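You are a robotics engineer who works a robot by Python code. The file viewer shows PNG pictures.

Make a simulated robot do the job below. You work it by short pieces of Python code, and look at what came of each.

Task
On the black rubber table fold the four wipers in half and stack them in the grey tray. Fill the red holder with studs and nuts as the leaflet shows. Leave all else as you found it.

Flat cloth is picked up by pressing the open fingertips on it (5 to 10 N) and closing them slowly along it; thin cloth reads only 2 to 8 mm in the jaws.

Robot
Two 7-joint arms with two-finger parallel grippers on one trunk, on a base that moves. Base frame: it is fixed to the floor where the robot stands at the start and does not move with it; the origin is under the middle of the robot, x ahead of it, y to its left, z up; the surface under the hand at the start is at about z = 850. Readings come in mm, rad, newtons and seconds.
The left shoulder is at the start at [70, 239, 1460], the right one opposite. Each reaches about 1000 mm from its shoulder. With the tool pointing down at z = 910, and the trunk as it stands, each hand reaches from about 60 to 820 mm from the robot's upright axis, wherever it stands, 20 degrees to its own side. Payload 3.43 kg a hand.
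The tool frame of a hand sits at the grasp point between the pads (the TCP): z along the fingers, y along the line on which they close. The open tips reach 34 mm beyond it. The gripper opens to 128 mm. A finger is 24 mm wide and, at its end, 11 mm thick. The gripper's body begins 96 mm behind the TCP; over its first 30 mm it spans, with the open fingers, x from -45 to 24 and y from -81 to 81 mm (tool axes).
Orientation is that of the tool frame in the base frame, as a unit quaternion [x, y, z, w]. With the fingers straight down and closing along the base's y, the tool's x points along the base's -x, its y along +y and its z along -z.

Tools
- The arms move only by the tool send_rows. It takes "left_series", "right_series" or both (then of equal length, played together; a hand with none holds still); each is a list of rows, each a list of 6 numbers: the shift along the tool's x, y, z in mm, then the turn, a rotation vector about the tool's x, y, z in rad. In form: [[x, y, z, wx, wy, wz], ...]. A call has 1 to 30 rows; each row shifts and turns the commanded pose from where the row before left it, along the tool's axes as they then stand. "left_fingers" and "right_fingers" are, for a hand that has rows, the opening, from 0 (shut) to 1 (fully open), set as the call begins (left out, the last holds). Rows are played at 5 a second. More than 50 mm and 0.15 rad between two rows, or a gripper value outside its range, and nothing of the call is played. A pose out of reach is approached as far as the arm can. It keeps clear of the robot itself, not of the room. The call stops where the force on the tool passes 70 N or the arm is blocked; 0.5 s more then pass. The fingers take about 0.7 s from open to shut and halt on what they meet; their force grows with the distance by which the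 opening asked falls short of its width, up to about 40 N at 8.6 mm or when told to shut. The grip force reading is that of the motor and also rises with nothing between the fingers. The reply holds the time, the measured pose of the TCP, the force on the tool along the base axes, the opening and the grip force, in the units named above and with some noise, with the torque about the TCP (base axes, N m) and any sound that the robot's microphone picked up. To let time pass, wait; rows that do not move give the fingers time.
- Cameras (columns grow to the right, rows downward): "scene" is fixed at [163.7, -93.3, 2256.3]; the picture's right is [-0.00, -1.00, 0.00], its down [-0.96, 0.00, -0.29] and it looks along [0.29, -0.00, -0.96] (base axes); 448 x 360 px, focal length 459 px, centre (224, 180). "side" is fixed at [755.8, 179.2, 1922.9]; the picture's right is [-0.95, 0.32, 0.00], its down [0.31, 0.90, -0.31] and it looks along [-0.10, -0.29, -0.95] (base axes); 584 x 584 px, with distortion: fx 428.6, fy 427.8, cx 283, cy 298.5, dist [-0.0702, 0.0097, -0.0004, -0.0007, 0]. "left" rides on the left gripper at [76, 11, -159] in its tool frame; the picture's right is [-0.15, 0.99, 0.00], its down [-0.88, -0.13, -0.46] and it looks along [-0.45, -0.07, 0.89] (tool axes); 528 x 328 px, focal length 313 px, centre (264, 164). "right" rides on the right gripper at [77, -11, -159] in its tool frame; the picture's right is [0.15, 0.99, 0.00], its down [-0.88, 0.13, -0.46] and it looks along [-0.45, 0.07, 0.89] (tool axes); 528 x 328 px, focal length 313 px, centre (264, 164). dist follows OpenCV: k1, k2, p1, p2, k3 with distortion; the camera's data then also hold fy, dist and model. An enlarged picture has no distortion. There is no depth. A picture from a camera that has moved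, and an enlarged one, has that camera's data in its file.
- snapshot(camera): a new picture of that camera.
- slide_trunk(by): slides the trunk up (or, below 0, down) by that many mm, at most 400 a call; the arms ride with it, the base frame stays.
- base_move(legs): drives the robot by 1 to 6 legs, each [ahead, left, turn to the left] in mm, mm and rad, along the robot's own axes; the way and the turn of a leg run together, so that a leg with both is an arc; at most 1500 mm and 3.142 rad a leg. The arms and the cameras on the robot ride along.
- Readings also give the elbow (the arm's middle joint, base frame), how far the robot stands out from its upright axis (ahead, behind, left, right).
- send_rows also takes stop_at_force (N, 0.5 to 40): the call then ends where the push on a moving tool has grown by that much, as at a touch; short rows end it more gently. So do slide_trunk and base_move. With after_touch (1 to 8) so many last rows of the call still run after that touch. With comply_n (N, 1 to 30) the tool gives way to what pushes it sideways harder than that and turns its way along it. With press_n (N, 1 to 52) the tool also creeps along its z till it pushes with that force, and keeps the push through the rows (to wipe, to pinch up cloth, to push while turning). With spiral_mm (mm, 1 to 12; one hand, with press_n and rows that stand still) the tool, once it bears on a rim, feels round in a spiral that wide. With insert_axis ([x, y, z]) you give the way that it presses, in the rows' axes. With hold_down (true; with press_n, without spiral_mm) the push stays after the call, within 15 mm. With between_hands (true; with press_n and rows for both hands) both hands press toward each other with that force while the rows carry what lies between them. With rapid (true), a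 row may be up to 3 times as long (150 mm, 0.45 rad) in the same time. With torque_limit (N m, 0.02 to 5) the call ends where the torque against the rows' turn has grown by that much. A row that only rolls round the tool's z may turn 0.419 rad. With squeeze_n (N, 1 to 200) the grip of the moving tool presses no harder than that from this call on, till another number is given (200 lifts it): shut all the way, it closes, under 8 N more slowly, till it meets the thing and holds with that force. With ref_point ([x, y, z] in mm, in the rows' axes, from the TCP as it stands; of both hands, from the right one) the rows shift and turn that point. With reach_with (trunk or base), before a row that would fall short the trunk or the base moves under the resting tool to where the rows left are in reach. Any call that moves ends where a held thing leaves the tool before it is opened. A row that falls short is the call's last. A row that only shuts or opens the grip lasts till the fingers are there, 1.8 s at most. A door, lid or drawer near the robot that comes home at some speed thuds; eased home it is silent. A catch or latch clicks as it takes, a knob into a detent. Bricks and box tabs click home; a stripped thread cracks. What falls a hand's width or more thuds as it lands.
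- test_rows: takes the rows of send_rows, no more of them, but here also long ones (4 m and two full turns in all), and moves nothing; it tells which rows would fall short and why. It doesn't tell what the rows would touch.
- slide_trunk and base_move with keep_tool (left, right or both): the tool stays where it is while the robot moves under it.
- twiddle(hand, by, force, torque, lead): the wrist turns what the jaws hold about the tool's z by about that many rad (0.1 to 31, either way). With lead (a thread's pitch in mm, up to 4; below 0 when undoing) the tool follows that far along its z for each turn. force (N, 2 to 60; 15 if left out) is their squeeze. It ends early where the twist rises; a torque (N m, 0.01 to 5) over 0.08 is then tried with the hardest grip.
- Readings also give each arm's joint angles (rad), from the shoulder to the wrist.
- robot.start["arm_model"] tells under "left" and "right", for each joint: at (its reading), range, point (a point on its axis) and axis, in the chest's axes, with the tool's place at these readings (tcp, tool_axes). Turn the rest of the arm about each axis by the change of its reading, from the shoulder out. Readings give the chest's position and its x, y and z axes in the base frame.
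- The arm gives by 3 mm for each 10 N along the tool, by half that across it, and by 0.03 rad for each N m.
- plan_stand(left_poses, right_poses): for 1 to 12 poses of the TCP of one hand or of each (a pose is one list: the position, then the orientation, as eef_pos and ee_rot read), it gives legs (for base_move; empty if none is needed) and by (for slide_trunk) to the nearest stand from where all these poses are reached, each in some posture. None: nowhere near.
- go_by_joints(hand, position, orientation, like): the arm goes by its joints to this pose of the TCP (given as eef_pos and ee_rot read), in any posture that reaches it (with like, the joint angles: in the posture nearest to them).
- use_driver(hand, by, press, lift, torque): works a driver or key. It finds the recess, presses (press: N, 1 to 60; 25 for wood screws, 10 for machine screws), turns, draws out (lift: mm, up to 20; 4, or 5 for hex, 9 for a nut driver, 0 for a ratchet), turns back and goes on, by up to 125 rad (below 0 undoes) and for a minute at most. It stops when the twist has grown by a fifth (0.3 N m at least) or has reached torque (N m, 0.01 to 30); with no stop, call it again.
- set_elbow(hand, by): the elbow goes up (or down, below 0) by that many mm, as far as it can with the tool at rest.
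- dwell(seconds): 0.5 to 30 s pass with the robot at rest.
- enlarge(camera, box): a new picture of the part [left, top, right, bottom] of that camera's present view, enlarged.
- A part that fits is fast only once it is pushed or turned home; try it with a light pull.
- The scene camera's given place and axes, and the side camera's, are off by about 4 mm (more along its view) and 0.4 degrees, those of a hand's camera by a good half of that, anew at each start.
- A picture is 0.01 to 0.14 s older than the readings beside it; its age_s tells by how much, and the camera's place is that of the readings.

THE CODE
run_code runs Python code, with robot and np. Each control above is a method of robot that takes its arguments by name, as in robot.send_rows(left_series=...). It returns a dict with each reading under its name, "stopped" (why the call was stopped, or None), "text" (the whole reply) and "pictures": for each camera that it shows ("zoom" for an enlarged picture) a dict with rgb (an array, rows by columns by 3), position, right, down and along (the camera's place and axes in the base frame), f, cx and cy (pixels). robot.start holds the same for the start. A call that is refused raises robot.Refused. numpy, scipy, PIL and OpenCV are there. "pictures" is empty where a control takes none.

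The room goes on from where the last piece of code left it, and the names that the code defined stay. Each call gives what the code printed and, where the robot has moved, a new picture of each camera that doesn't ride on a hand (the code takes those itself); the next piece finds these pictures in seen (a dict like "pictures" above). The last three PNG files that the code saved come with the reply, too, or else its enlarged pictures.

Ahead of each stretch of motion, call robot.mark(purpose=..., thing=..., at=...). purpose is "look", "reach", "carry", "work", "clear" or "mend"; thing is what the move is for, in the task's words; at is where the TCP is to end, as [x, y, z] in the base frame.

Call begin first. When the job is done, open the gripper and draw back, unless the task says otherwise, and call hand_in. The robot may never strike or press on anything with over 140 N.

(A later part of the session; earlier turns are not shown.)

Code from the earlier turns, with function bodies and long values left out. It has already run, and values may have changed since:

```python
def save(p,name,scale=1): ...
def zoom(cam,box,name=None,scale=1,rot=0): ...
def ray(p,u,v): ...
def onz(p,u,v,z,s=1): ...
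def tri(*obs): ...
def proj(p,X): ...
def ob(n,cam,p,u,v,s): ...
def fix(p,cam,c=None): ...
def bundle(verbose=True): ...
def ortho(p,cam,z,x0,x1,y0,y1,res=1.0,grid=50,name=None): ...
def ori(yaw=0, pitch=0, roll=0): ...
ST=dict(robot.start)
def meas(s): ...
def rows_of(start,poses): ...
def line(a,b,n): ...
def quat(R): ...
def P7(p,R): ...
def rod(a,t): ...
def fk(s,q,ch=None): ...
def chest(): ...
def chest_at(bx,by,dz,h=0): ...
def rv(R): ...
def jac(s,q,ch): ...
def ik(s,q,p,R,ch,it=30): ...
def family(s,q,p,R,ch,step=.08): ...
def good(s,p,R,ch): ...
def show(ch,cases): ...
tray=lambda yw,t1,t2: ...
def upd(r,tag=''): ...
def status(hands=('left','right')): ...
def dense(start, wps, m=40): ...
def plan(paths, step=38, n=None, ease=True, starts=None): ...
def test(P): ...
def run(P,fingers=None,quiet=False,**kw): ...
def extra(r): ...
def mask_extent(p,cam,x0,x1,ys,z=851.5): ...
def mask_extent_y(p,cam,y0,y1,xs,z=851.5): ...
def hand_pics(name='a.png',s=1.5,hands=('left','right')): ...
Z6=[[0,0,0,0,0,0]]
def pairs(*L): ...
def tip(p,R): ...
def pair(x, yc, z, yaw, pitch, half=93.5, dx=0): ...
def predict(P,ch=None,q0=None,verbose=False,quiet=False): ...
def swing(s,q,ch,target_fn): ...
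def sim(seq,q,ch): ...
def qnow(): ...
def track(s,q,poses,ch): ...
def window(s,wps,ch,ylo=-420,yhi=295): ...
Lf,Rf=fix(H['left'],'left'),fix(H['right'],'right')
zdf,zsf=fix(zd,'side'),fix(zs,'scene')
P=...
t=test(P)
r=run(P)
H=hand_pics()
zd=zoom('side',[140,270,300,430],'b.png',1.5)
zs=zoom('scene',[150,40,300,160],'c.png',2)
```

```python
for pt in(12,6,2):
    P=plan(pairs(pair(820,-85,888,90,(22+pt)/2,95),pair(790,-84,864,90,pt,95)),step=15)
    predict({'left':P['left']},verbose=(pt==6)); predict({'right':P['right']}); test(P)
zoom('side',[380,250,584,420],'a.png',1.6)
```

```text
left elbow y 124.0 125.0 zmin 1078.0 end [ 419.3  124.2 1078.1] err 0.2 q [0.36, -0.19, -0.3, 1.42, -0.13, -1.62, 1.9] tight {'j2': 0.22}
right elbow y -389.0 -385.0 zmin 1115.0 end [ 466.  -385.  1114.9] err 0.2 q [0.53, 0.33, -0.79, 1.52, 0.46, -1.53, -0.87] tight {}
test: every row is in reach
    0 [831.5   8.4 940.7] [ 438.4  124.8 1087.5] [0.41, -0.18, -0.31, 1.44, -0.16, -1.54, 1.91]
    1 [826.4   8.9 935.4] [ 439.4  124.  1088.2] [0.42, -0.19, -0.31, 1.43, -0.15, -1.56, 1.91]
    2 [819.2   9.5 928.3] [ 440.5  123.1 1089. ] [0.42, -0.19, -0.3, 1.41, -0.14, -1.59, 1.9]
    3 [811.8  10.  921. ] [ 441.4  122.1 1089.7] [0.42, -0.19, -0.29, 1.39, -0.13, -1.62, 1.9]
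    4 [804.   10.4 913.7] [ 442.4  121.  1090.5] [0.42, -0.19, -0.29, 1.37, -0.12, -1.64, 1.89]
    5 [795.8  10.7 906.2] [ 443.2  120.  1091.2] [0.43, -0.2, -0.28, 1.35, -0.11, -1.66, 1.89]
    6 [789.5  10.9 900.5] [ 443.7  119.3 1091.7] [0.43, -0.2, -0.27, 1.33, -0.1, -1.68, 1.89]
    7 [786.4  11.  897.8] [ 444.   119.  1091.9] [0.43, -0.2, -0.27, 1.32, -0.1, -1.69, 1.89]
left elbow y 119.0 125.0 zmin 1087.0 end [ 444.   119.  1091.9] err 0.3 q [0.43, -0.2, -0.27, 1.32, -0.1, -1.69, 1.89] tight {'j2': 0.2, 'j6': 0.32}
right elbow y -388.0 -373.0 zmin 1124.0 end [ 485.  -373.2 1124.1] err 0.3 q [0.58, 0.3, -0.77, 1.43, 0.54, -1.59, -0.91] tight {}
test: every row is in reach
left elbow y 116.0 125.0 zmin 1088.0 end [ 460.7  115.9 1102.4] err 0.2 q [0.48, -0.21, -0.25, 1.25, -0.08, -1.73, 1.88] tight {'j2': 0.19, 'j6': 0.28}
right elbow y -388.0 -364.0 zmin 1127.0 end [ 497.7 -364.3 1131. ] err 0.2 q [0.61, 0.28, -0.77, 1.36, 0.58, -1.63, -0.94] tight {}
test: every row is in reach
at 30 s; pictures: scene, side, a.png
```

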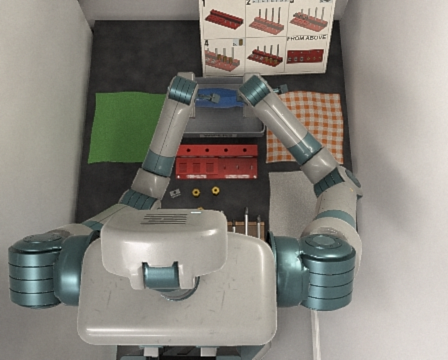

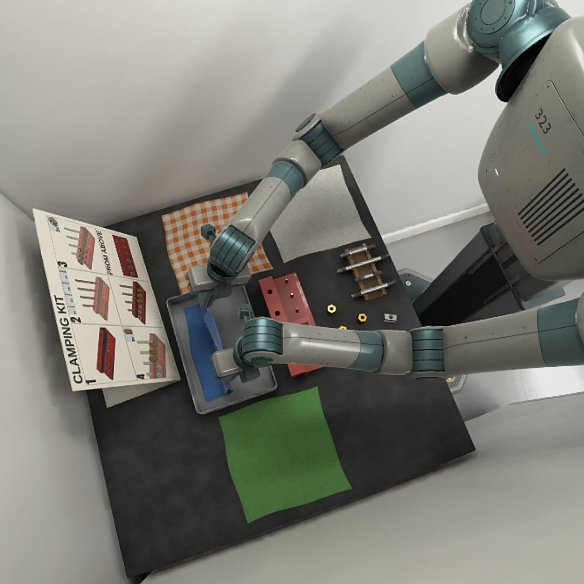

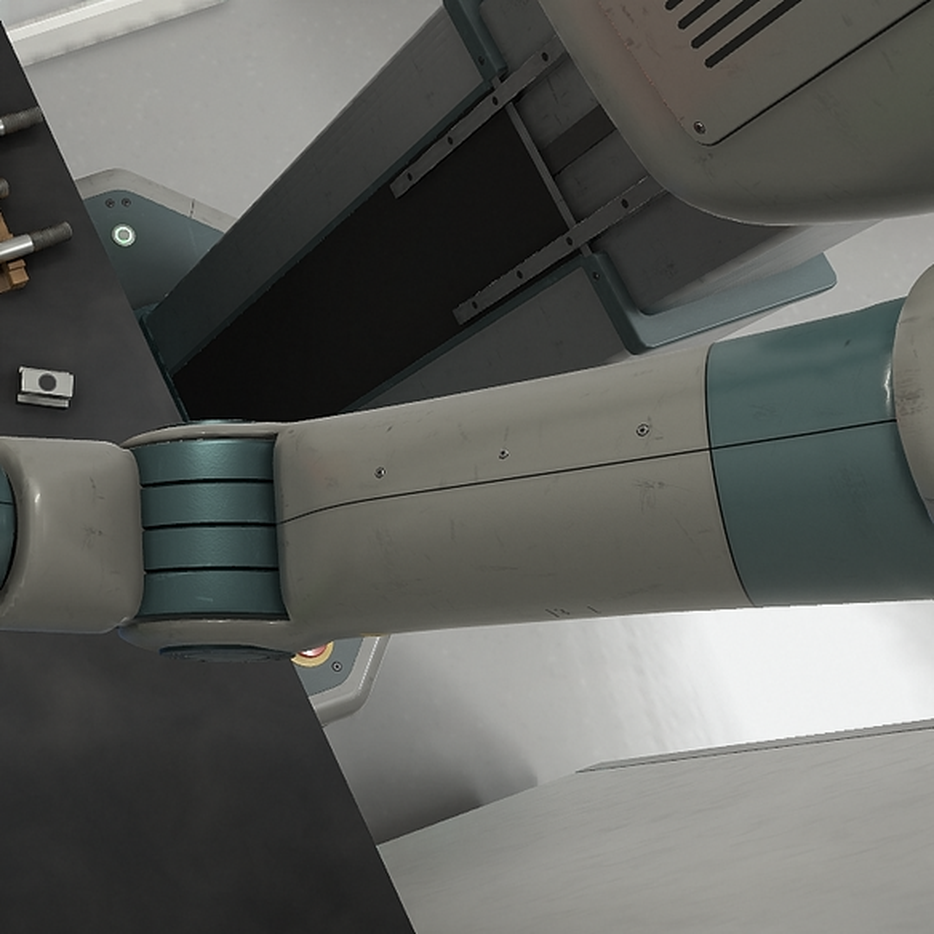

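```python
P=plan(pairs(pair(820,-85,889,90,12,95),pair(789,-84,863,90,4,95)),step=15)
predict(P); t=test(P); assert 'every row' in t
r=run(P); extra(r)
H=hand_pics()
zd=zoom('side',[140,270,300,430],'b.png',1.5); zs=zoom('scene',[150,40,300,160],'c.png',2)
```

```text
left elbow y 117.0 125.0 zmin 1088.0 end [ 451.3  117.5 1096.4] err 0.3 q [0.45, -0.2, -0.26, 1.29, -0.09, -1.71, 1.88] tight {'j2': 0.2, 'j6': 0.3}
right elbow y -388.0 -369.0 zmin 1127.0 end [ 490.5 -369.1 1126.9] err 0.3 q [0.59, 0.29, -0.77, 1.4, 0.56, -1.61, -0.92] tight {}
test: every row is in reach
left p [805.4   9.9 916.6] F [ 0.7 -0.4 -0.1] w 2.2 gf 39.7 elb [447.0, 117.0, 1094.0] q [0.44, -0.2, -0.27, 1.36, -0.12, -1.68, 1.88]
right p [ 805.1 -179.8  915.8] F [ 0.1 -0.1 -0.3] w 2.2 gf 39.8 elb [488.0, -378.0, 1129.0] q [0.59, 0.32, -0.77, 1.48, 0.51, -1.58, -0.9]
t 32.1 base [171.8, -22.4, -0.006] chest [175.5, -26.3, 1458.8] out [680.0, 300.0, 310.0, 440.0] stopped stopped in row 8 (left hand): the arm was blocked (arm near the robot's body); the commanded pose is now the measured one
["left joints allow a turn about the tool's z of: [5.934, 0.0]", "right joints allow a turn about the tool's z of: [2.793, -2.443]", 'stops so far: 3', "stopped in row 8 (left hand): the arm was blocked (arm near the robot's body); the commanded pose is now the measured one"]
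at 32 s; pictures: scene, side, a.png, b.png, c.png
```

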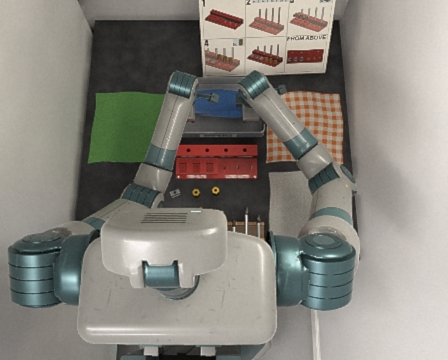

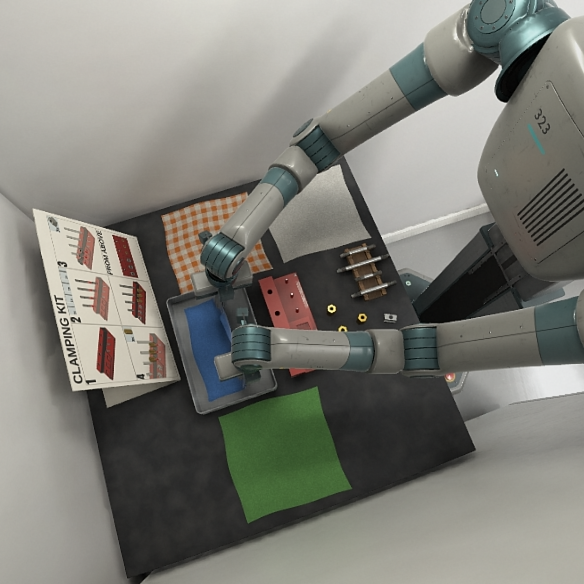

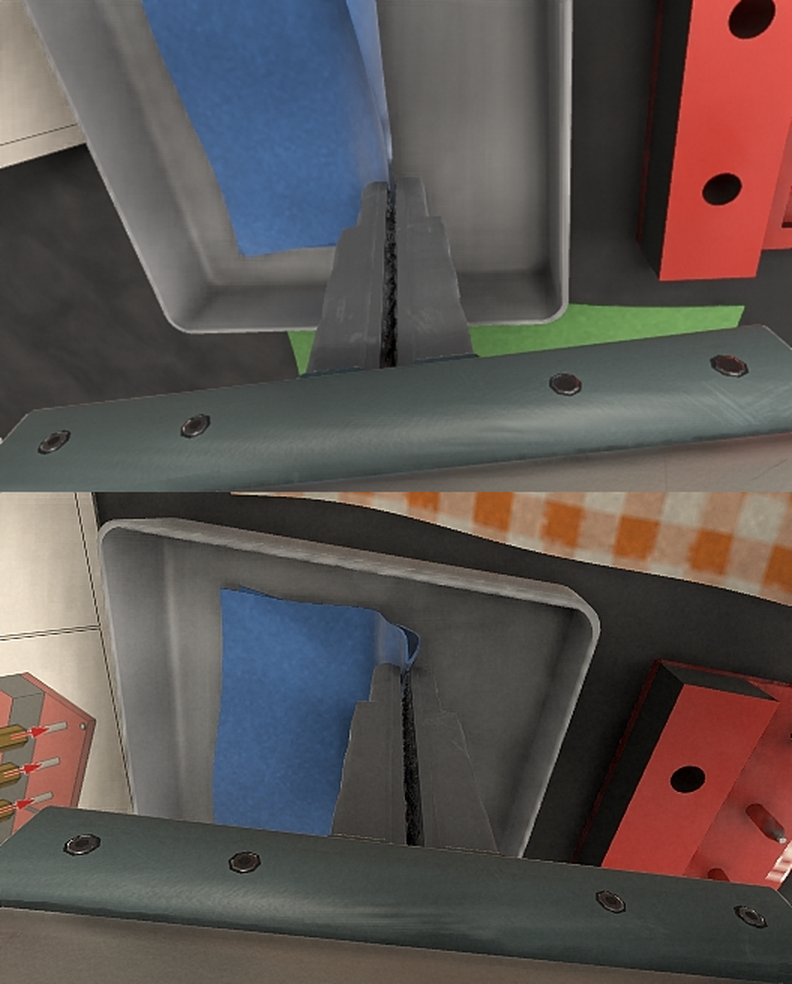

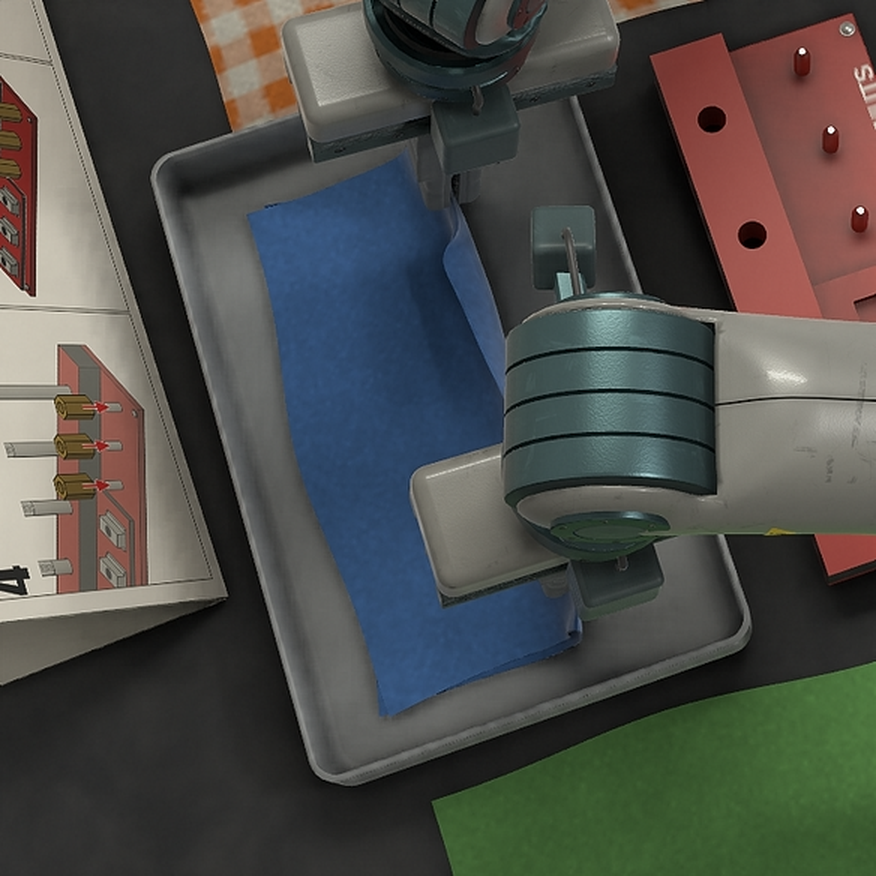

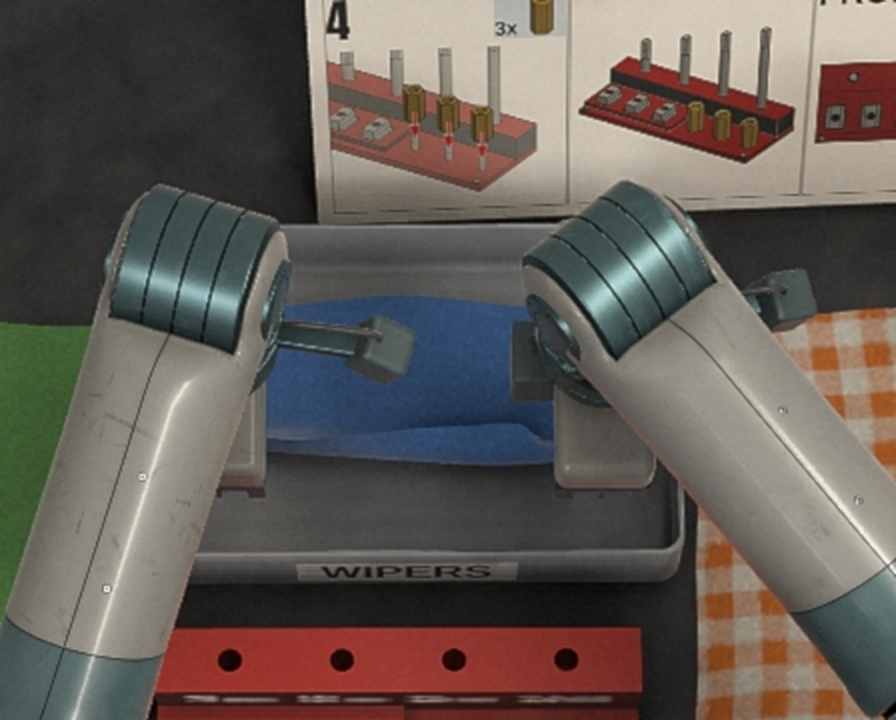

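```python
W={}
for s in('left','right'):
    p,R=meas(s); w=p-236*R[:,2]; R2=ori(90,5.0); W[s]=[(w+236*R2[:,2]+np.array([0,4,0]),R2)]
P=plan(W,n=3); predict(P,verbose=True); print(P['left'][-1][0]+34*P['left'][-1][1][:,2]); test(P)
```

```text
0 [799.4  11.5 915.8] [ 449.8  116.7 1096.2] [0.45, -0.21, -0.26, 1.34, -0.11, -1.69, 1.87]
    1 [793.4  13.  915.1] [ 449.4  116.7 1096. ] [0.45, -0.21, -0.26, 1.34, -0.11, -1.72, 1.87]
    2 [787.4  14.6 914.3] [ 449.1  116.7 1095.8] [0.44, -0.21, -0.25, 1.35, -0.1, -1.74, 1.87]
left elbow y 117.0 117.0 zmin 1096.0 end [ 449.1  116.7 1095.8] err 0.2 q [0.44, -0.21, -0.25, 1.35, -0.1, -1.74, 1.87] tight {'j2': 0.2, 'j6': 0.26}
    0 [ 798.7 -178.7  915. ] [ 490.4 -375.4 1129.4] [0.6, 0.31, -0.77, 1.46, 0.53, -1.59, -0.9]
    1 [ 792.2 -177.6  914.1] [ 490.6 -374.2 1129.1] [0.6, 0.31, -0.77, 1.45, 0.54, -1.62, -0.9]
    2 [ 785.8 -176.5  913.3] [ 490.6 -373.  1128.8] [0.6, 0.3, -0.77, 1.45, 0.56, -1.64, -0.9]
right elbow y -375.0 -373.0 zmin 1129.0 end [ 490.6 -373.  1128.8] err 0.2 q [0.6, 0.3, -0.77, 1.45, 0.56, -1.64, -0.9] tight {}
[790.3  14.6 880.4]
test: every row is in reach
at 32 s; pictures: scene, side
```

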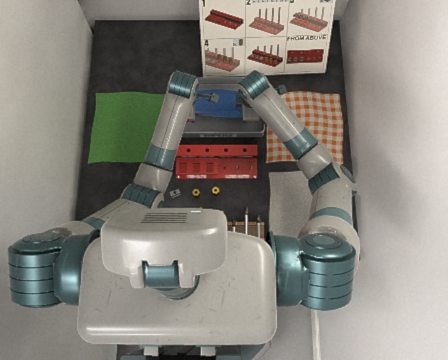

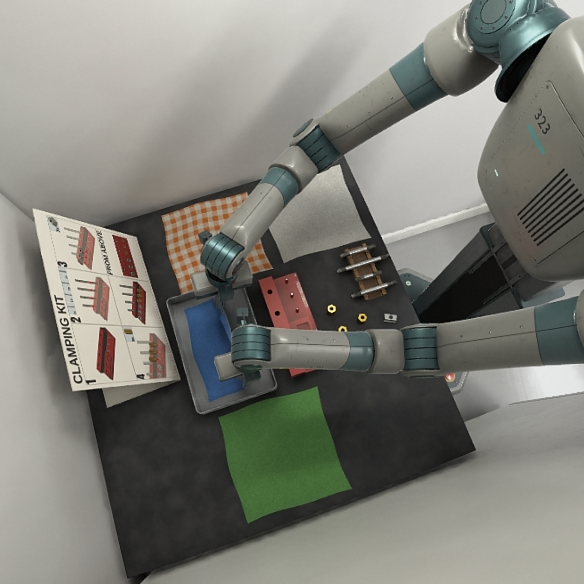

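```python
W={}
for s in('left','right'):
    p,R=meas(s); w=p-236*R[:,2]; R2=ori(85 if s=='left' else 90,5.0); W[s]=[(w+236*R2[:,2]+np.array([0,3,0]),R2)]
P=plan(W,n=3); predict(P)
r=run(P); extra(r)
if not r['stopped']:
    p,R=meas('left'); r=upd(robot.slide_trunk(by=float(863-(p+34*R[:,2])[2]))); status(); extra(r)
H=hand_pics()
zd=zoom('side',[140,270,300,430],'b.png',1.5)
```

```text
left elbow y 119.0 122.0 zmin 1096.0 end [ 451.1  121.8 1095.6] err 0.2 q [0.45, -0.19, -0.27, 1.34, -0.08, -1.74, 1.8] tight {'j2': 0.2, 'j6': 0.26}
right elbow y -376.0 -374.0 zmin 1129.0 end [ 490.4 -373.7 1128.8] err 0.2 q [0.6, 0.3, -0.77, 1.45, 0.56, -1.64, -0.9] tight {}
left p [787.2  13.4 914.7] F [ 0.2 -2.   0. ] w 2.2 gf 40.2 elb [446.0, 122.0, 1093.0] q [0.44, -0.19, -0.28, 1.38, -0.09, -1.75, 1.8]
right p [ 785.6 -177.4  913.7] F [ 0.3  1.2 -0.2] w 2.2 gf 40.1 elb [488.0, -377.0, 1128.0] q [0.59, 0.31, -0.77, 1.48, 0.56, -1.65, -0.89]
t 33.3 base [171.8, -22.4, -0.006] chest [175.5, -26.2, 1458.8] out [670.0, 300.0, 310.0, 440.0] stopped None
["left joints allow a turn about the tool's z of: [5.76, 0.0]", "right joints allow a turn about the tool's z of: [2.793, -2.443]", 'stops so far: 3']
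left p [786.6  13.7 897. ] F [-0.3 -0.3  1.1] w 2.2 gf 40.4 elb [448.0, 123.0, 1076.0] q [0.44, -0.19, -0.28, 1.36, -0.08, -1.75, 1.81]
right p [ 785.2 -176.7  900.4] F [-4.2  1.8 10. ] w 2.5 gf 40.0 elb [489.0, -376.0, 1111.0] q [0.59, 0.31, -0.77, 1.48, 0.56, -1.65, -0.9]
t 34.4 base [171.7, -22.4, -0.006] chest [173.2, -25.6, 1441.8] out [670.0, 300.0, 310.0, 440.0] stopped None
['stops so far: 3']
at 34 s; pictures: scene, side, a.png, b.png
```

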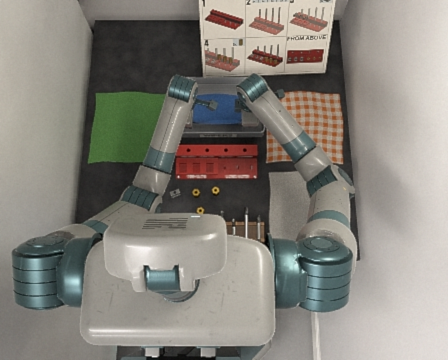

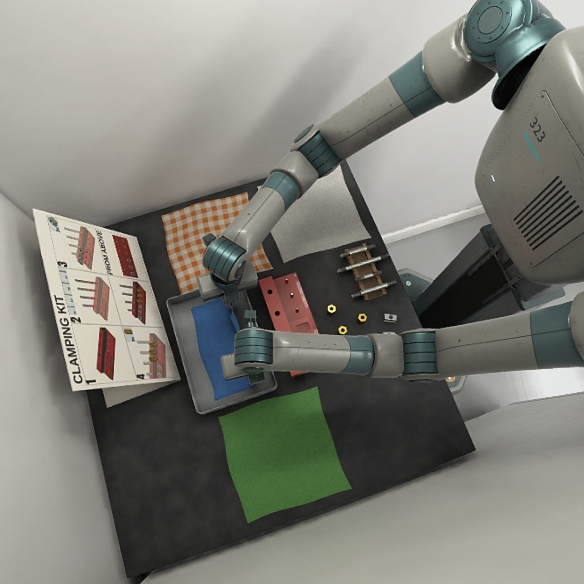

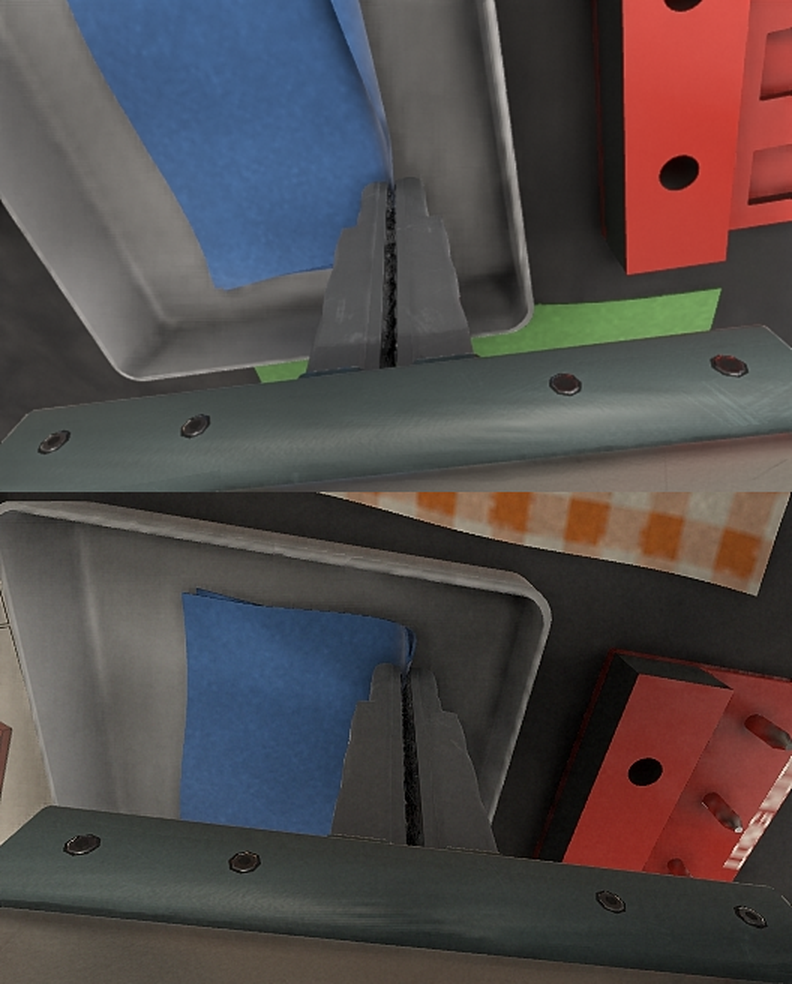

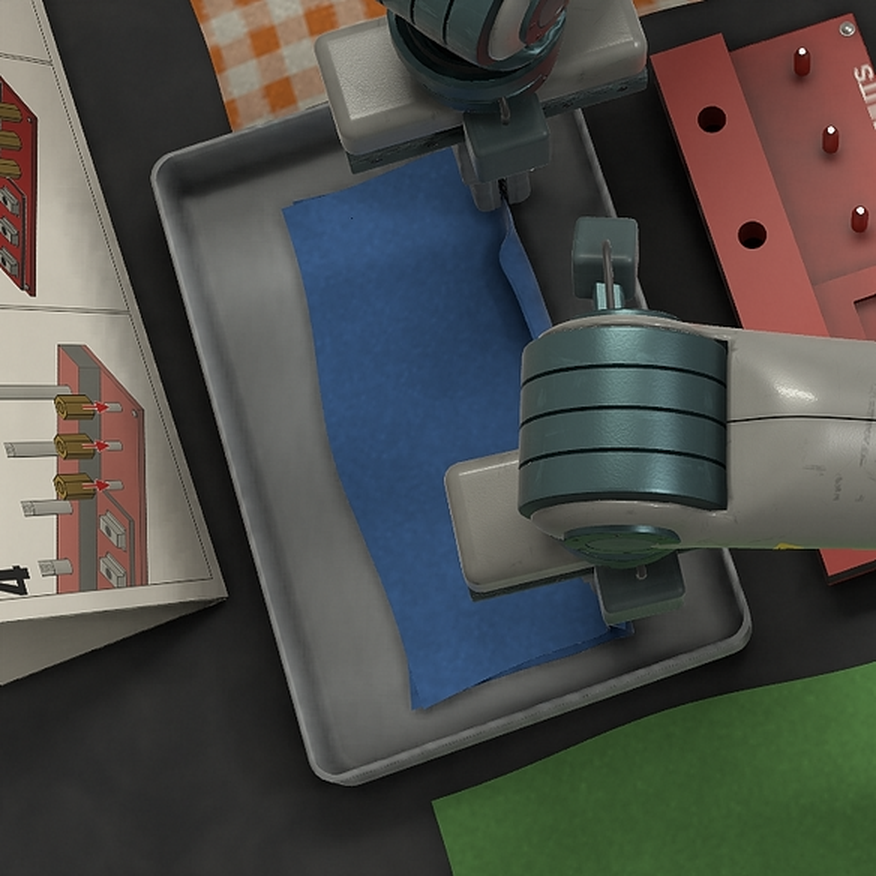

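```python
def clear_body(s,Q):
    Q=np.atleast_2d(Q); return float((Q[:,1]-(-0.17-0.3*np.maximum(0,Q[:,0]-.35))).min())
def rep(P,ch=None,q0=None):
    out={}
    for s in P:
        t=track(s,np.array((q0 or qnow())[s],float),P[s],ch or chest())
        if t is None: print(s,'UNREACHABLE'); out[s]=None; continue
        E,Q,m=t; out[s]=Q[-1]
        print(s,'elb y',E[:,1].min().round(),E[:,1].max().round(),'z',E[:,2].min().round(),'end',E[-1],'q',np.round(Q[-1],2).tolist(),'body %.3f'%clear_body(s,Q),{'j%d'%(j+1):round(float(m[j]),2) for j in range(7) if m[j]<.3})
    return out
P=plan(pairs(pair(786,-72,882,88,4,95),pair(783,-50,915,88,2,95)),n=5)
P={s:[meas(s)]*2+P[s] for s in P}
rep(P); predict({'left':P['left']},verbose=True); t=test(P); assert 'every row' in t
robot.mark(purpose='clear',thing='blue wiper',at=list(map(float,P['left'][-1][0])))
r=run(P,fingers={'left':30,'right':30}); extra(r)
H=hand_pics()
zd=zoom('side',[140,270,300,430],'b.png',1.5); zs=zoom('scene',[150,40,300,160],'c.png',2)
```

```text
left elb y 123.0 133.0 z 1079.0 end [ 463.   133.2 1084.6] q [0.48, -0.17, -0.23, 1.46, -0.05, -1.94, 1.8] body 0.010 {'j2': 0.21, 'j6': 0.07}
right elb y -374.0 -350.0 z 1113.0 end [ 511.7 -350.3 1124.4] q [0.66, 0.25, -0.75, 1.5, 0.6, -1.8, -0.82] body 0.511 {'j6': 0.2}
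    0 [786.6  13.7 897. ] [ 449.4  123.1 1078.8] [0.45, -0.19, -0.28, 1.34, -0.08, -1.74, 1.81]
    1 [786.6  13.7 897. ] [ 449.4  123.1 1078.8] [0.45, -0.19, -0.28, 1.34, -0.08, -1.74, 1.81]
    2 [785.5  16.4 903. ] [ 450.1  123.2 1079.2] [0.45, -0.19, -0.27, 1.36, -0.08, -1.76, 1.82]
    3 [783.7  22.9 915.7] [ 452.1  123.7 1080.2] [0.46, -0.19, -0.26, 1.39, -0.08, -1.81, 1.83]
    4 [782.4  32.7 931.9] [ 456.8  127.7 1082.1] [0.47, -0.18, -0.24, 1.42, -0.07, -1.87, 1.82]
    5 [781.9  40.9 943.6] [ 460.7  131.3 1083.6] [0.48, -0.17, -0.23, 1.45, -0.06, -1.92, 1.81]
    6 [781.8  45.  949. ] [ 463.   133.2 1084.6] [0.48, -0.17, -0.23, 1.46, -0.05, -1.94, 1.8]
left elbow y 123.0 133.0 zmin 1079.0 end [ 463.   133.2 1084.6] err 0.3 q [0.48, -0.17, -0.23, 1.46, -0.05, -1.94, 1.8] tight {'j2': 0.21, 'j6': 0.07}
test: every row is in reach
left p [782.2  45.2 948.7] F [ 0.6  0.  -0.4] w 30.2 gf 0.1 elb [460.0, 132.0, 1081.0] q [0.47, -0.17, -0.22, 1.49, -0.06, -1.95, 1.79]
right p [ 782.5 -146.3  944. ] F [-0.3 -0.5 -0.1] w 30.5 gf 0.1 elb [510.0, -353.0, 1121.0] q [0.65, 0.26, -0.76, 1.52, 0.59, -1.8, -0.81]
t 38.1 base [171.8, -22.4, -0.006] chest [175.8, -25.8, 1441.6] out [680.0, 300.0, 310.0, 410.0] stopped None
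["left joints allow a turn about the tool's z of: [5.76, -0.175]", "right joints allow a turn about the tool's z of: [2.618, -2.443]", 'stops so far: 3']
at 38 s; pictures: scene, side, a.png, b.png, c.png
```

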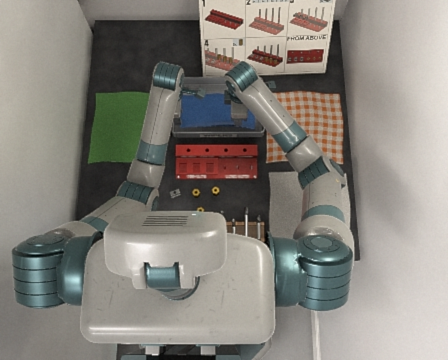

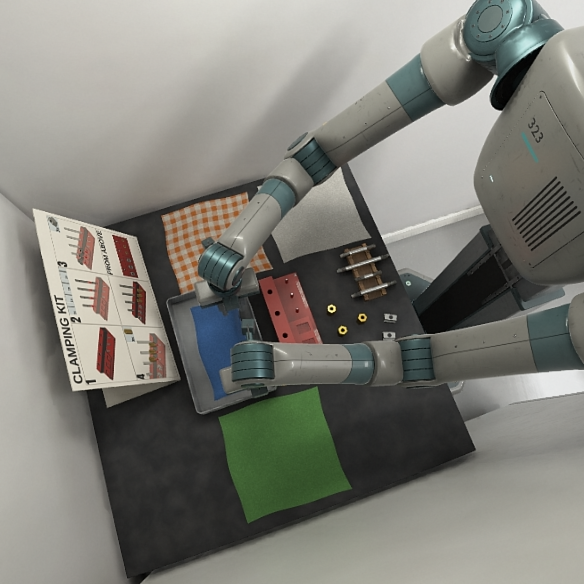

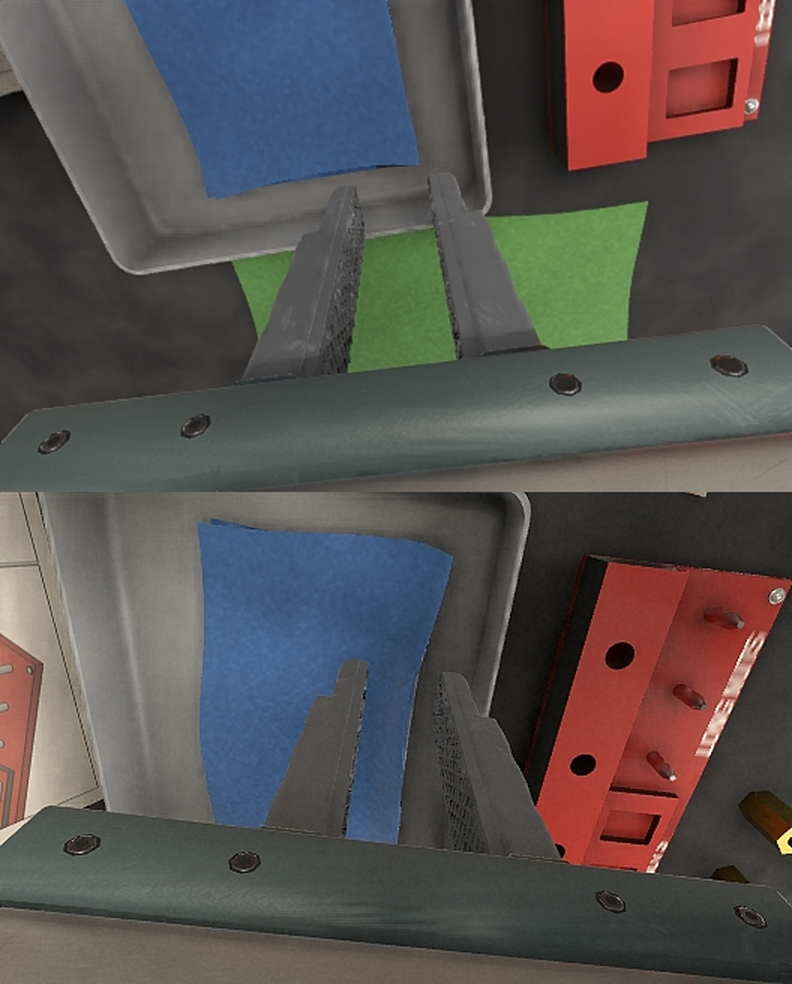

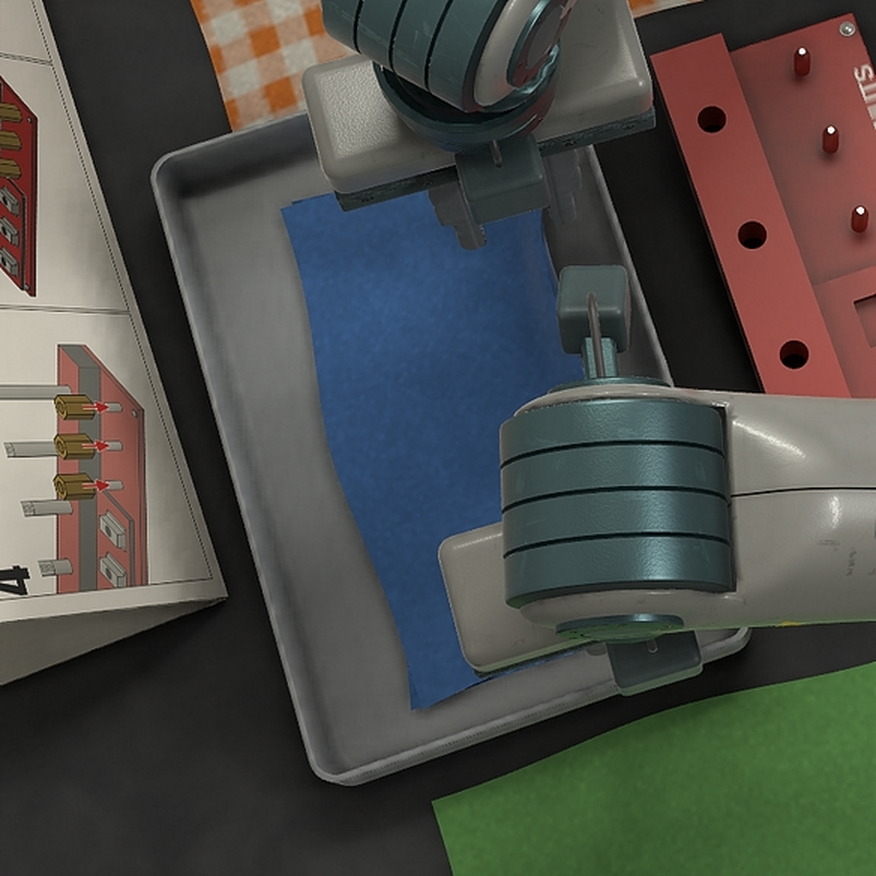

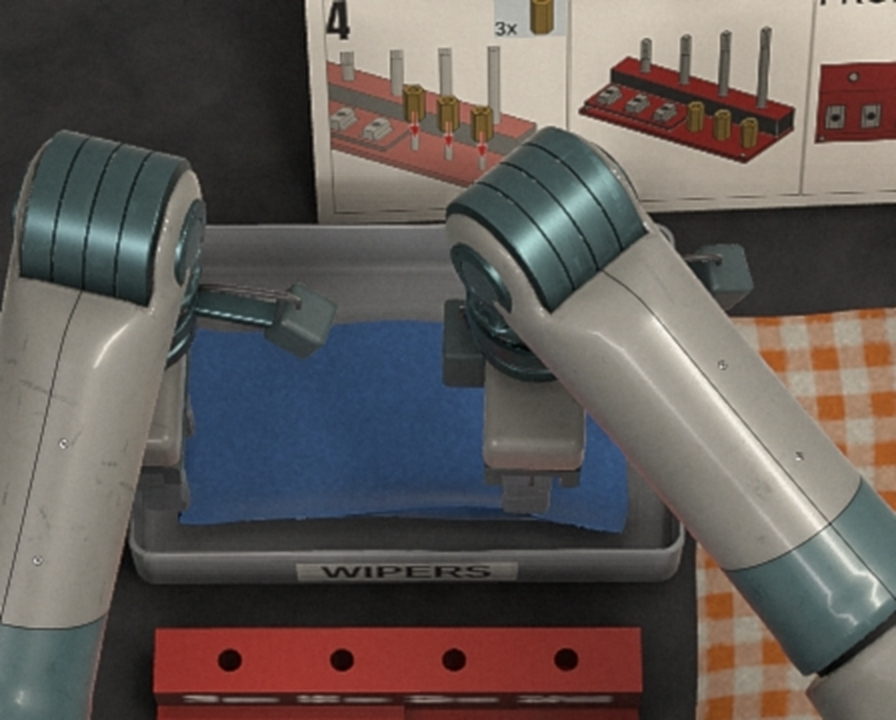

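```python
def sim(seq,q=None,ch=None):
    q=q or qnow(); ch=ch or chest()
    for it in seq:
        if it[0]=='base':
            ch=(ch[0]+np.array(it[1],float),ch[1]); print('base',it[1],ch[0],{s:(lambda f:f[0]+34*f[1][:,2])(fk(s,q[s],ch)) for s in q},{s:fk(s,q[s],ch)[2][3] for s in q})
        elif it[0]=='elbow':
            s,by=it[1]; q0=q[s]; z=fk(s,q0,ch)[2][3][2]+by; q=dict(q); q[s]=swing(s,q0,ch,lambda e,qq:abs(e[2]-z)+20*np.linalg.norm(qq-q0)); print('elbow',s,fk(s,q[s],ch)[2][3],np.round(q[s],2).tolist())
        else:
            print(it[0]); st={s:fk(s,q[s],ch)[:2] for s in it[1]}; q=dict(q); q.update(rep(plan(it[1],starts=st),ch,q))
    return q,ch
zg=zoom('side',[205,375,365,535])
print('green sides',mask_extent_y(zg,'side',72,110,[740,775,810]),mask_extent_y(zg,'side',322,350,[740,775,810]))
print('green near',mask_extent(zg,'side',637,670,[114,304]),'far',mask_extent(zg,'side',885,920,[114,304]))
_=sim([('elbow',('right',35)),('green',pairs(pair(780,30,920,88,8,95),pair(778,170,912,88,8,95),pair(776,209,868,88.5,0,95,2.5))),
 ('down',pairs(pair(776,209,852,88.5,0,95,2.5))),
 ('lift',pairs(pair(778,205,890,88,10,95,2),pair(785,195,965,89,24,95,1),pair(820,150,1018,90,27,95),pair(900,25,1018,90,22,95))),
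 ('elbow',('right',-85)),('base',(0,-110,0)),
 ('lay',pairs(pair(915,-87,982,90,22,95),pair(895,-87,962,90,20,95),pair(789,-87,870,90,10,95)))])
```

```text
green sides [86.6 82.6 82.4] [337.9 336.4 333.1]
green near [648.4 655.4] far [897.1 901.9]
elbow right [ 534.6 -386.7 1155.8] [0.76, 0.35, -0.97, 1.52, 0.77, -1.69, -0.67]
green
left elb y 139.0 289.0 z 1056.0 end [ 446.9  289.  1071.8] q [0.43, 0.18, 0.01, 1.43, 0.16, -1.86, 1.52] body 0.047 {'j2': 0.25, 'j6': 0.06}
right elb y -380.0 -142.0 z 1147.0 end [ 556.9 -142.2 1180.9] q [0.85, -0.23, -1.08, 0.87, 0.63, -1.52, -0.62] body 0.091 {'j2': 0.17}
down
left elb y 288.0 289.0 z 1070.0 end [ 444.8  287.8 1070.4] q [0.42, 0.18, 0.01, 1.39, 0.16, -1.82, 1.51] body 0.367 {'j6': 0.16}
right elb y -140.0 -137.0 z 1180.0 end [ 553.7 -136.5 1179.7] q [0.84, -0.24, -1.09, 0.81, 0.63, -1.48, -0.64] body 0.075 {'j2': 0.16}
lift
left elb y 176.0 289.0 z 1044.0 end [ 507.3  176.1 1106.3] q [0.59, -0.07, -0.16, 1.57, -0.04, -1.79, 1.73] body 0.170 {'j6': 0.16}
right elb y -331.0 -148.0 z 1157.0 end [ 592.5 -331.2 1208. ] q [0.95, 0.22, -1.04, 1.45, 0.59, -1.59, -0.63] body 0.099 {'j2': 0.19, 'j6': 0.29}
elbow right [ 520.8 -198.8 1124.9] [0.66, -0.13, -0.38, 1.45, -0.01, -1.75, -1.18]
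base (0, -110, 0) [ 175.8 -135.8 1441.6] {'left': array([ 899.8,   10. , 1018.2]), 'right': array([ 899.8, -180.1, 1018. ])} {'left': array([ 507.3,   66.1, 1106.3]), 'right': array([ 520.8, -308.8, 1124.9])}
lay
left elb y 66.0 68.0 z 1053.0 end [ 420.1   68.4 1052.6] q [0.35, -0.07, -0.17, 1.56, -0.04, -1.75, 1.75] body 0.103 {'j6': 0.26}
right elb y -316.0 -309.0 z 1067.0 end [ 439.5 -316.2 1066.8] q [0.42, -0.11, -0.4, 1.44, -0.0, -1.71, -1.16] body 0.081 {'j2': 0.27, 'j6': 0.29}
at 38 s; pictures: 108_zoom.png
```

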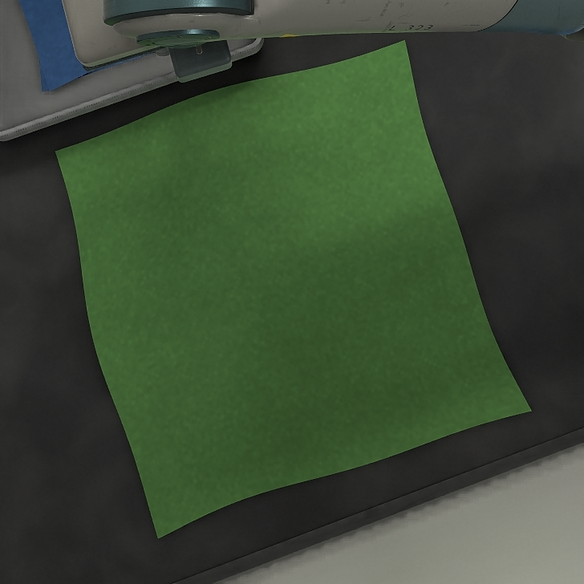

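```python
robot.mark(purpose='reach',thing='green wiper',at=[778.5,304,885])
r=upd(robot.set_elbow(hand='right',by=32)); status(('right',))
P=plan(pairs(pair(781,20,918,88,9,95),pair(778,165,910,88,8,95,2),pair(775.5,209,860,88.2,0,95,3)),step=34)
rep(P); t=test(P); assert 'every row' in t
r=run(P,fingers={'left':44,'right':44}); extra(r)
H=hand_pics()
print(mask_extent(H['left'],'left',637,670,[304]),mask_extent(H['left'],'left',885,920,[304]),mask_extent(H['right'],'right',637,670,[114]),mask_extent(H['right'],'right',885,920,[114]))
```

```text
right p [ 782.8 -145.6  944.3] F [-0.3 -0.1 -0.3] w 30.5 gf 0.1 elb [534.0, -384.0, 1154.0] q [0.75, 0.34, -0.96, 1.52, 0.76, -1.7, -0.68]
t 39.1 base [171.8, -22.4, -0.006] chest [175.9, -26.1, 1441.9] out [680.0, 300.0, 310.0, 440.0] stopped None
left elb y 138.0 289.0 z 1056.0 end [ 445.6  289.1 1071.4] q [0.42, 0.18, 0.01, 1.41, 0.17, -1.84, 1.51] body 0.047 {'j2': 0.24, 'j6': 0.07}
right elb y -378.0 -139.0 z 1143.0 end [ 553.7 -139.3 1178.6] q [0.84, -0.24, -1.07, 0.85, 0.62, -1.51, -0.62] body 0.080 {'j2': 0.17}
test: every row is in reach
left p [779.9 303.8 893.9] F [ 0.3 -0.1  0.2] w 44.2 gf 0.0 elb [444.0, 287.0, 1069.0] q [0.42, 0.17, 0.01, 1.43, 0.16, -1.85, 1.51]
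right p [773.1 115.7 893.3] F [-0.4 -0.4  0.1] w 44.5 gf 0.0 elb [552.0, -141.0, 1176.0] q [0.83, -0.23, -1.08, 0.87, 0.61, -1.52, -0.61]
t 42.7 base [171.8, -22.4, -0.006] chest [175.9, -23.1, 1441.1] out [670.0, 300.0, 380.0, 310.0] stopped None
["left joints allow a turn about the tool's z of: [5.236, -2.094]", "right joints allow a turn about the tool's z of: [1.222, -2.443]", 'stops so far: 3']
[656.4] [903.6] [647.6] [896.6]
at 43 s; pictures: scene, side, a.png
```

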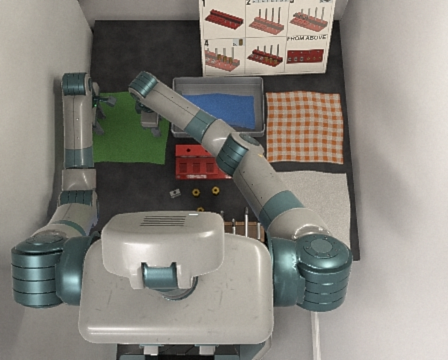

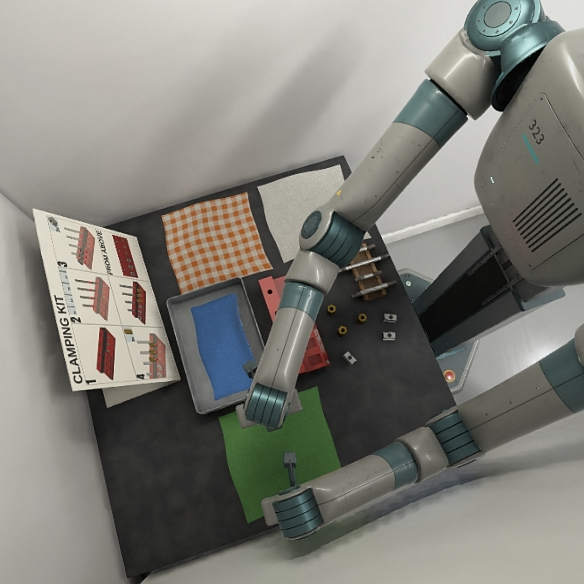

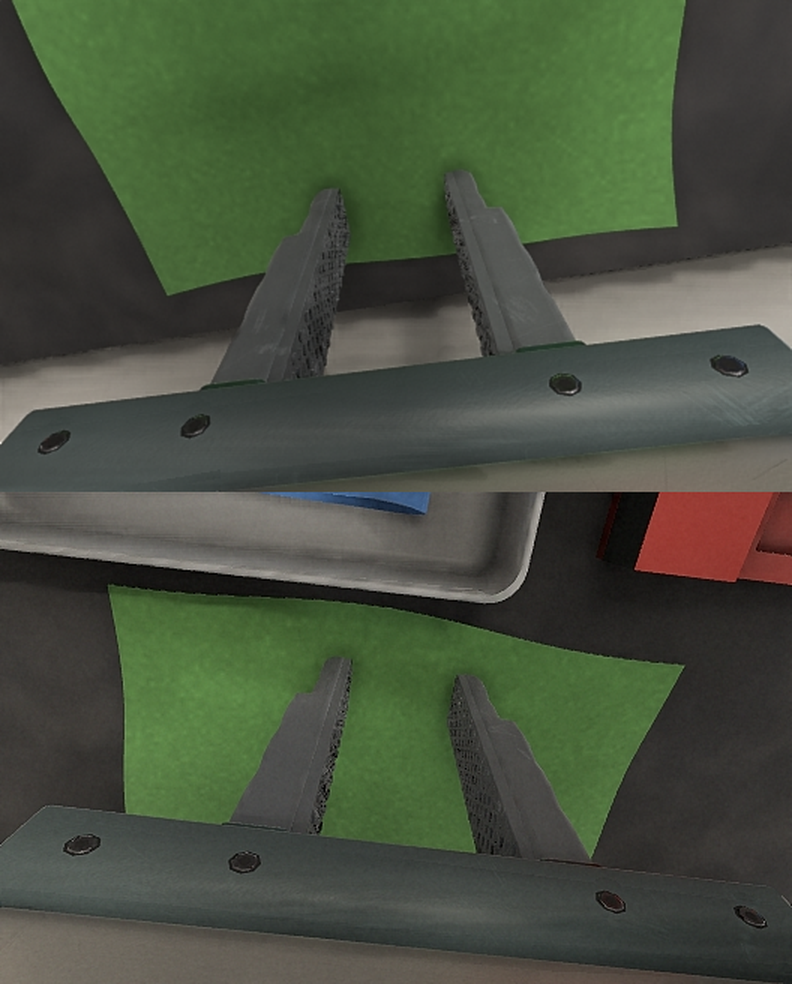

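```python
def pinch(thing):
    robot.mark(purpose='work',thing=thing,at=[float(ST['left_eef_pos'][0]),float(ST['left_eef_pos'][1]),885.5])
    r=upd(robot.send_rows(left_series=Z6*5,right_series=Z6*5,press_n=7)); status()
    assert not r['stopped'] and min(ST['left_force'][2],ST['right_force'][2])>4.5
    r=upd(robot.send_rows(left_series=Z6*4,right_series=Z6*4,left_fingers=0,right_fingers=0,press_n=7,squeeze_n=7)); status(); extra(r)
pinch('green wiper')
H=hand_pics()
```

```text
left p [779.7 303.8 885.6] F [-0.1  0.4  8.3] w 44.2 gf 0.1 elb [443.0, 286.0, 1069.0] q [0.42, 0.17, 0.01, 1.41, 0.15, -1.82, 1.51]
right p [772.8 115.8 885.4] F [-0.5 -1.7  9.1] w 44.5 gf 0.2 elb [551.0, -136.0, 1177.0] q [0.83, -0.24, -1.08, 0.83, 0.61, -1.49, -0.63]
t 44.0 base [171.8, -22.4, -0.006] chest [173.6, -23.9, 1441.5] out [670.0, 300.0, 380.0, 310.0] stopped None
left p [779.8 303.7 885.6] F [-0.4  0.4  6.4] w 2.5 gf 8.9 elb [444.0, 286.0, 1069.0] q [0.42, 0.17, 0.01, 1.4, 0.15, -1.83, 1.5]
right p [772.5 116.3 885.4] F [-1.1 -0.3  8.1] w 5.0 gf 3.5 elb [551.0, -137.0, 1176.0] q [0.83, -0.24, -1.08, 0.83, 0.6, -1.49, -0.62]
t 50.0 base [171.8, -22.4, -0.006] chest [173.8, -23.6, 1441.3] out [670.0, 300.0, 380.0, 310.0] stopped None
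["left joints allow a turn about the tool's z of: [5.236, -2.094]", "right joints allow a turn about the tool's z of: [1.047, -2.443]", 'stops so far: 3']
at 50 s; pictures: scene, side, a.png
```

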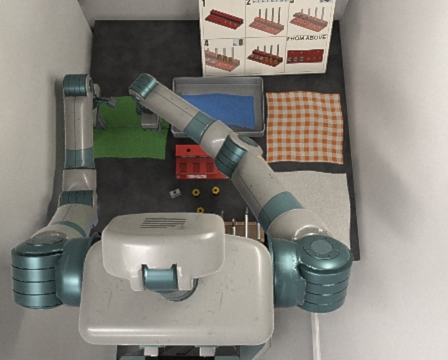

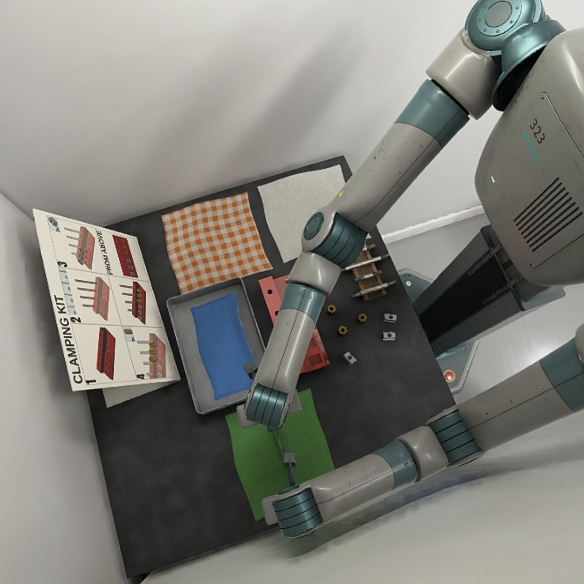

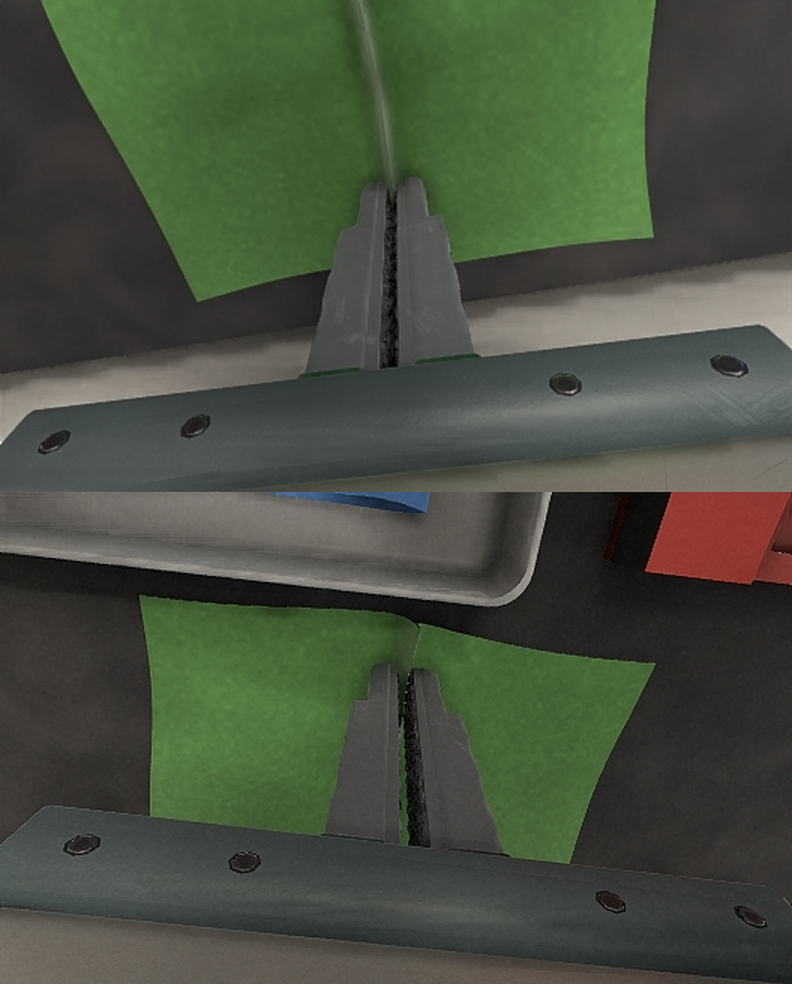

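```python
P=plan(pairs(pair(778,209,890,88,11,94,3),pair(786,203,965,89,24,94,1.5),pair(820,150,1020,90,27,94.3),pair(903,22,1021,90,22,94.3)),step=30)
P={s:[meas(s)]*2+P[s] for s in P}
rep(P); t=test(P); assert 'every row' in t
robot.mark(purpose='carry',thing='green wiper',at=[900,8,1052])
r=run(P,fingers={'left':0,'right':0},squeeze_n=30); extra(r)
H=hand_pics()
```

```text
left elb y 173.0 289.0 z 1044.0 end [ 509.9  172.5 1110.2] q [0.61, -0.09, -0.15, 1.55, -0.05, -1.79, 1.73] body 0.162 {'j6': 0.16}
right elb y -328.0 -131.0 z 1155.0 end [ 590.2 -328.4 1207.6] q [0.94, 0.21, -1.01, 1.44, 0.58, -1.59, -0.66] body 0.065 {'j2': 0.15, 'j6': 0.28}
test: every row is in reach
left p [ 890.4  115.1 1050.4] F [ 0.3 -2.2  0.2] w 2.2 gf 40.0 elb [506.0, 168.0, 1107.0] q [0.59, -0.09, -0.14, 1.58, -0.06, -1.8, 1.72]
right p [ 890.9  -74.6 1048.2] F [ 0.6  1.2 -0.5] w 2.2 gf 40.0 elb [589.0, -332.0, 1203.0] q [0.93, 0.22, -1.0, 1.46, 0.57, -1.61, -0.66]
t 54.0 base [171.8, -22.4, -0.006] chest [176.5, -25.3, 1441.8] out [750.0, 300.0, 300.0, 390.0] stopped None
["left joints allow a turn about the tool's z of: [5.76, -0.698]", "right joints allow a turn about the tool's z of: [2.967, -2.793]", 'stops so far: 3']
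at 54 s; pictures: scene, side, a.png
```

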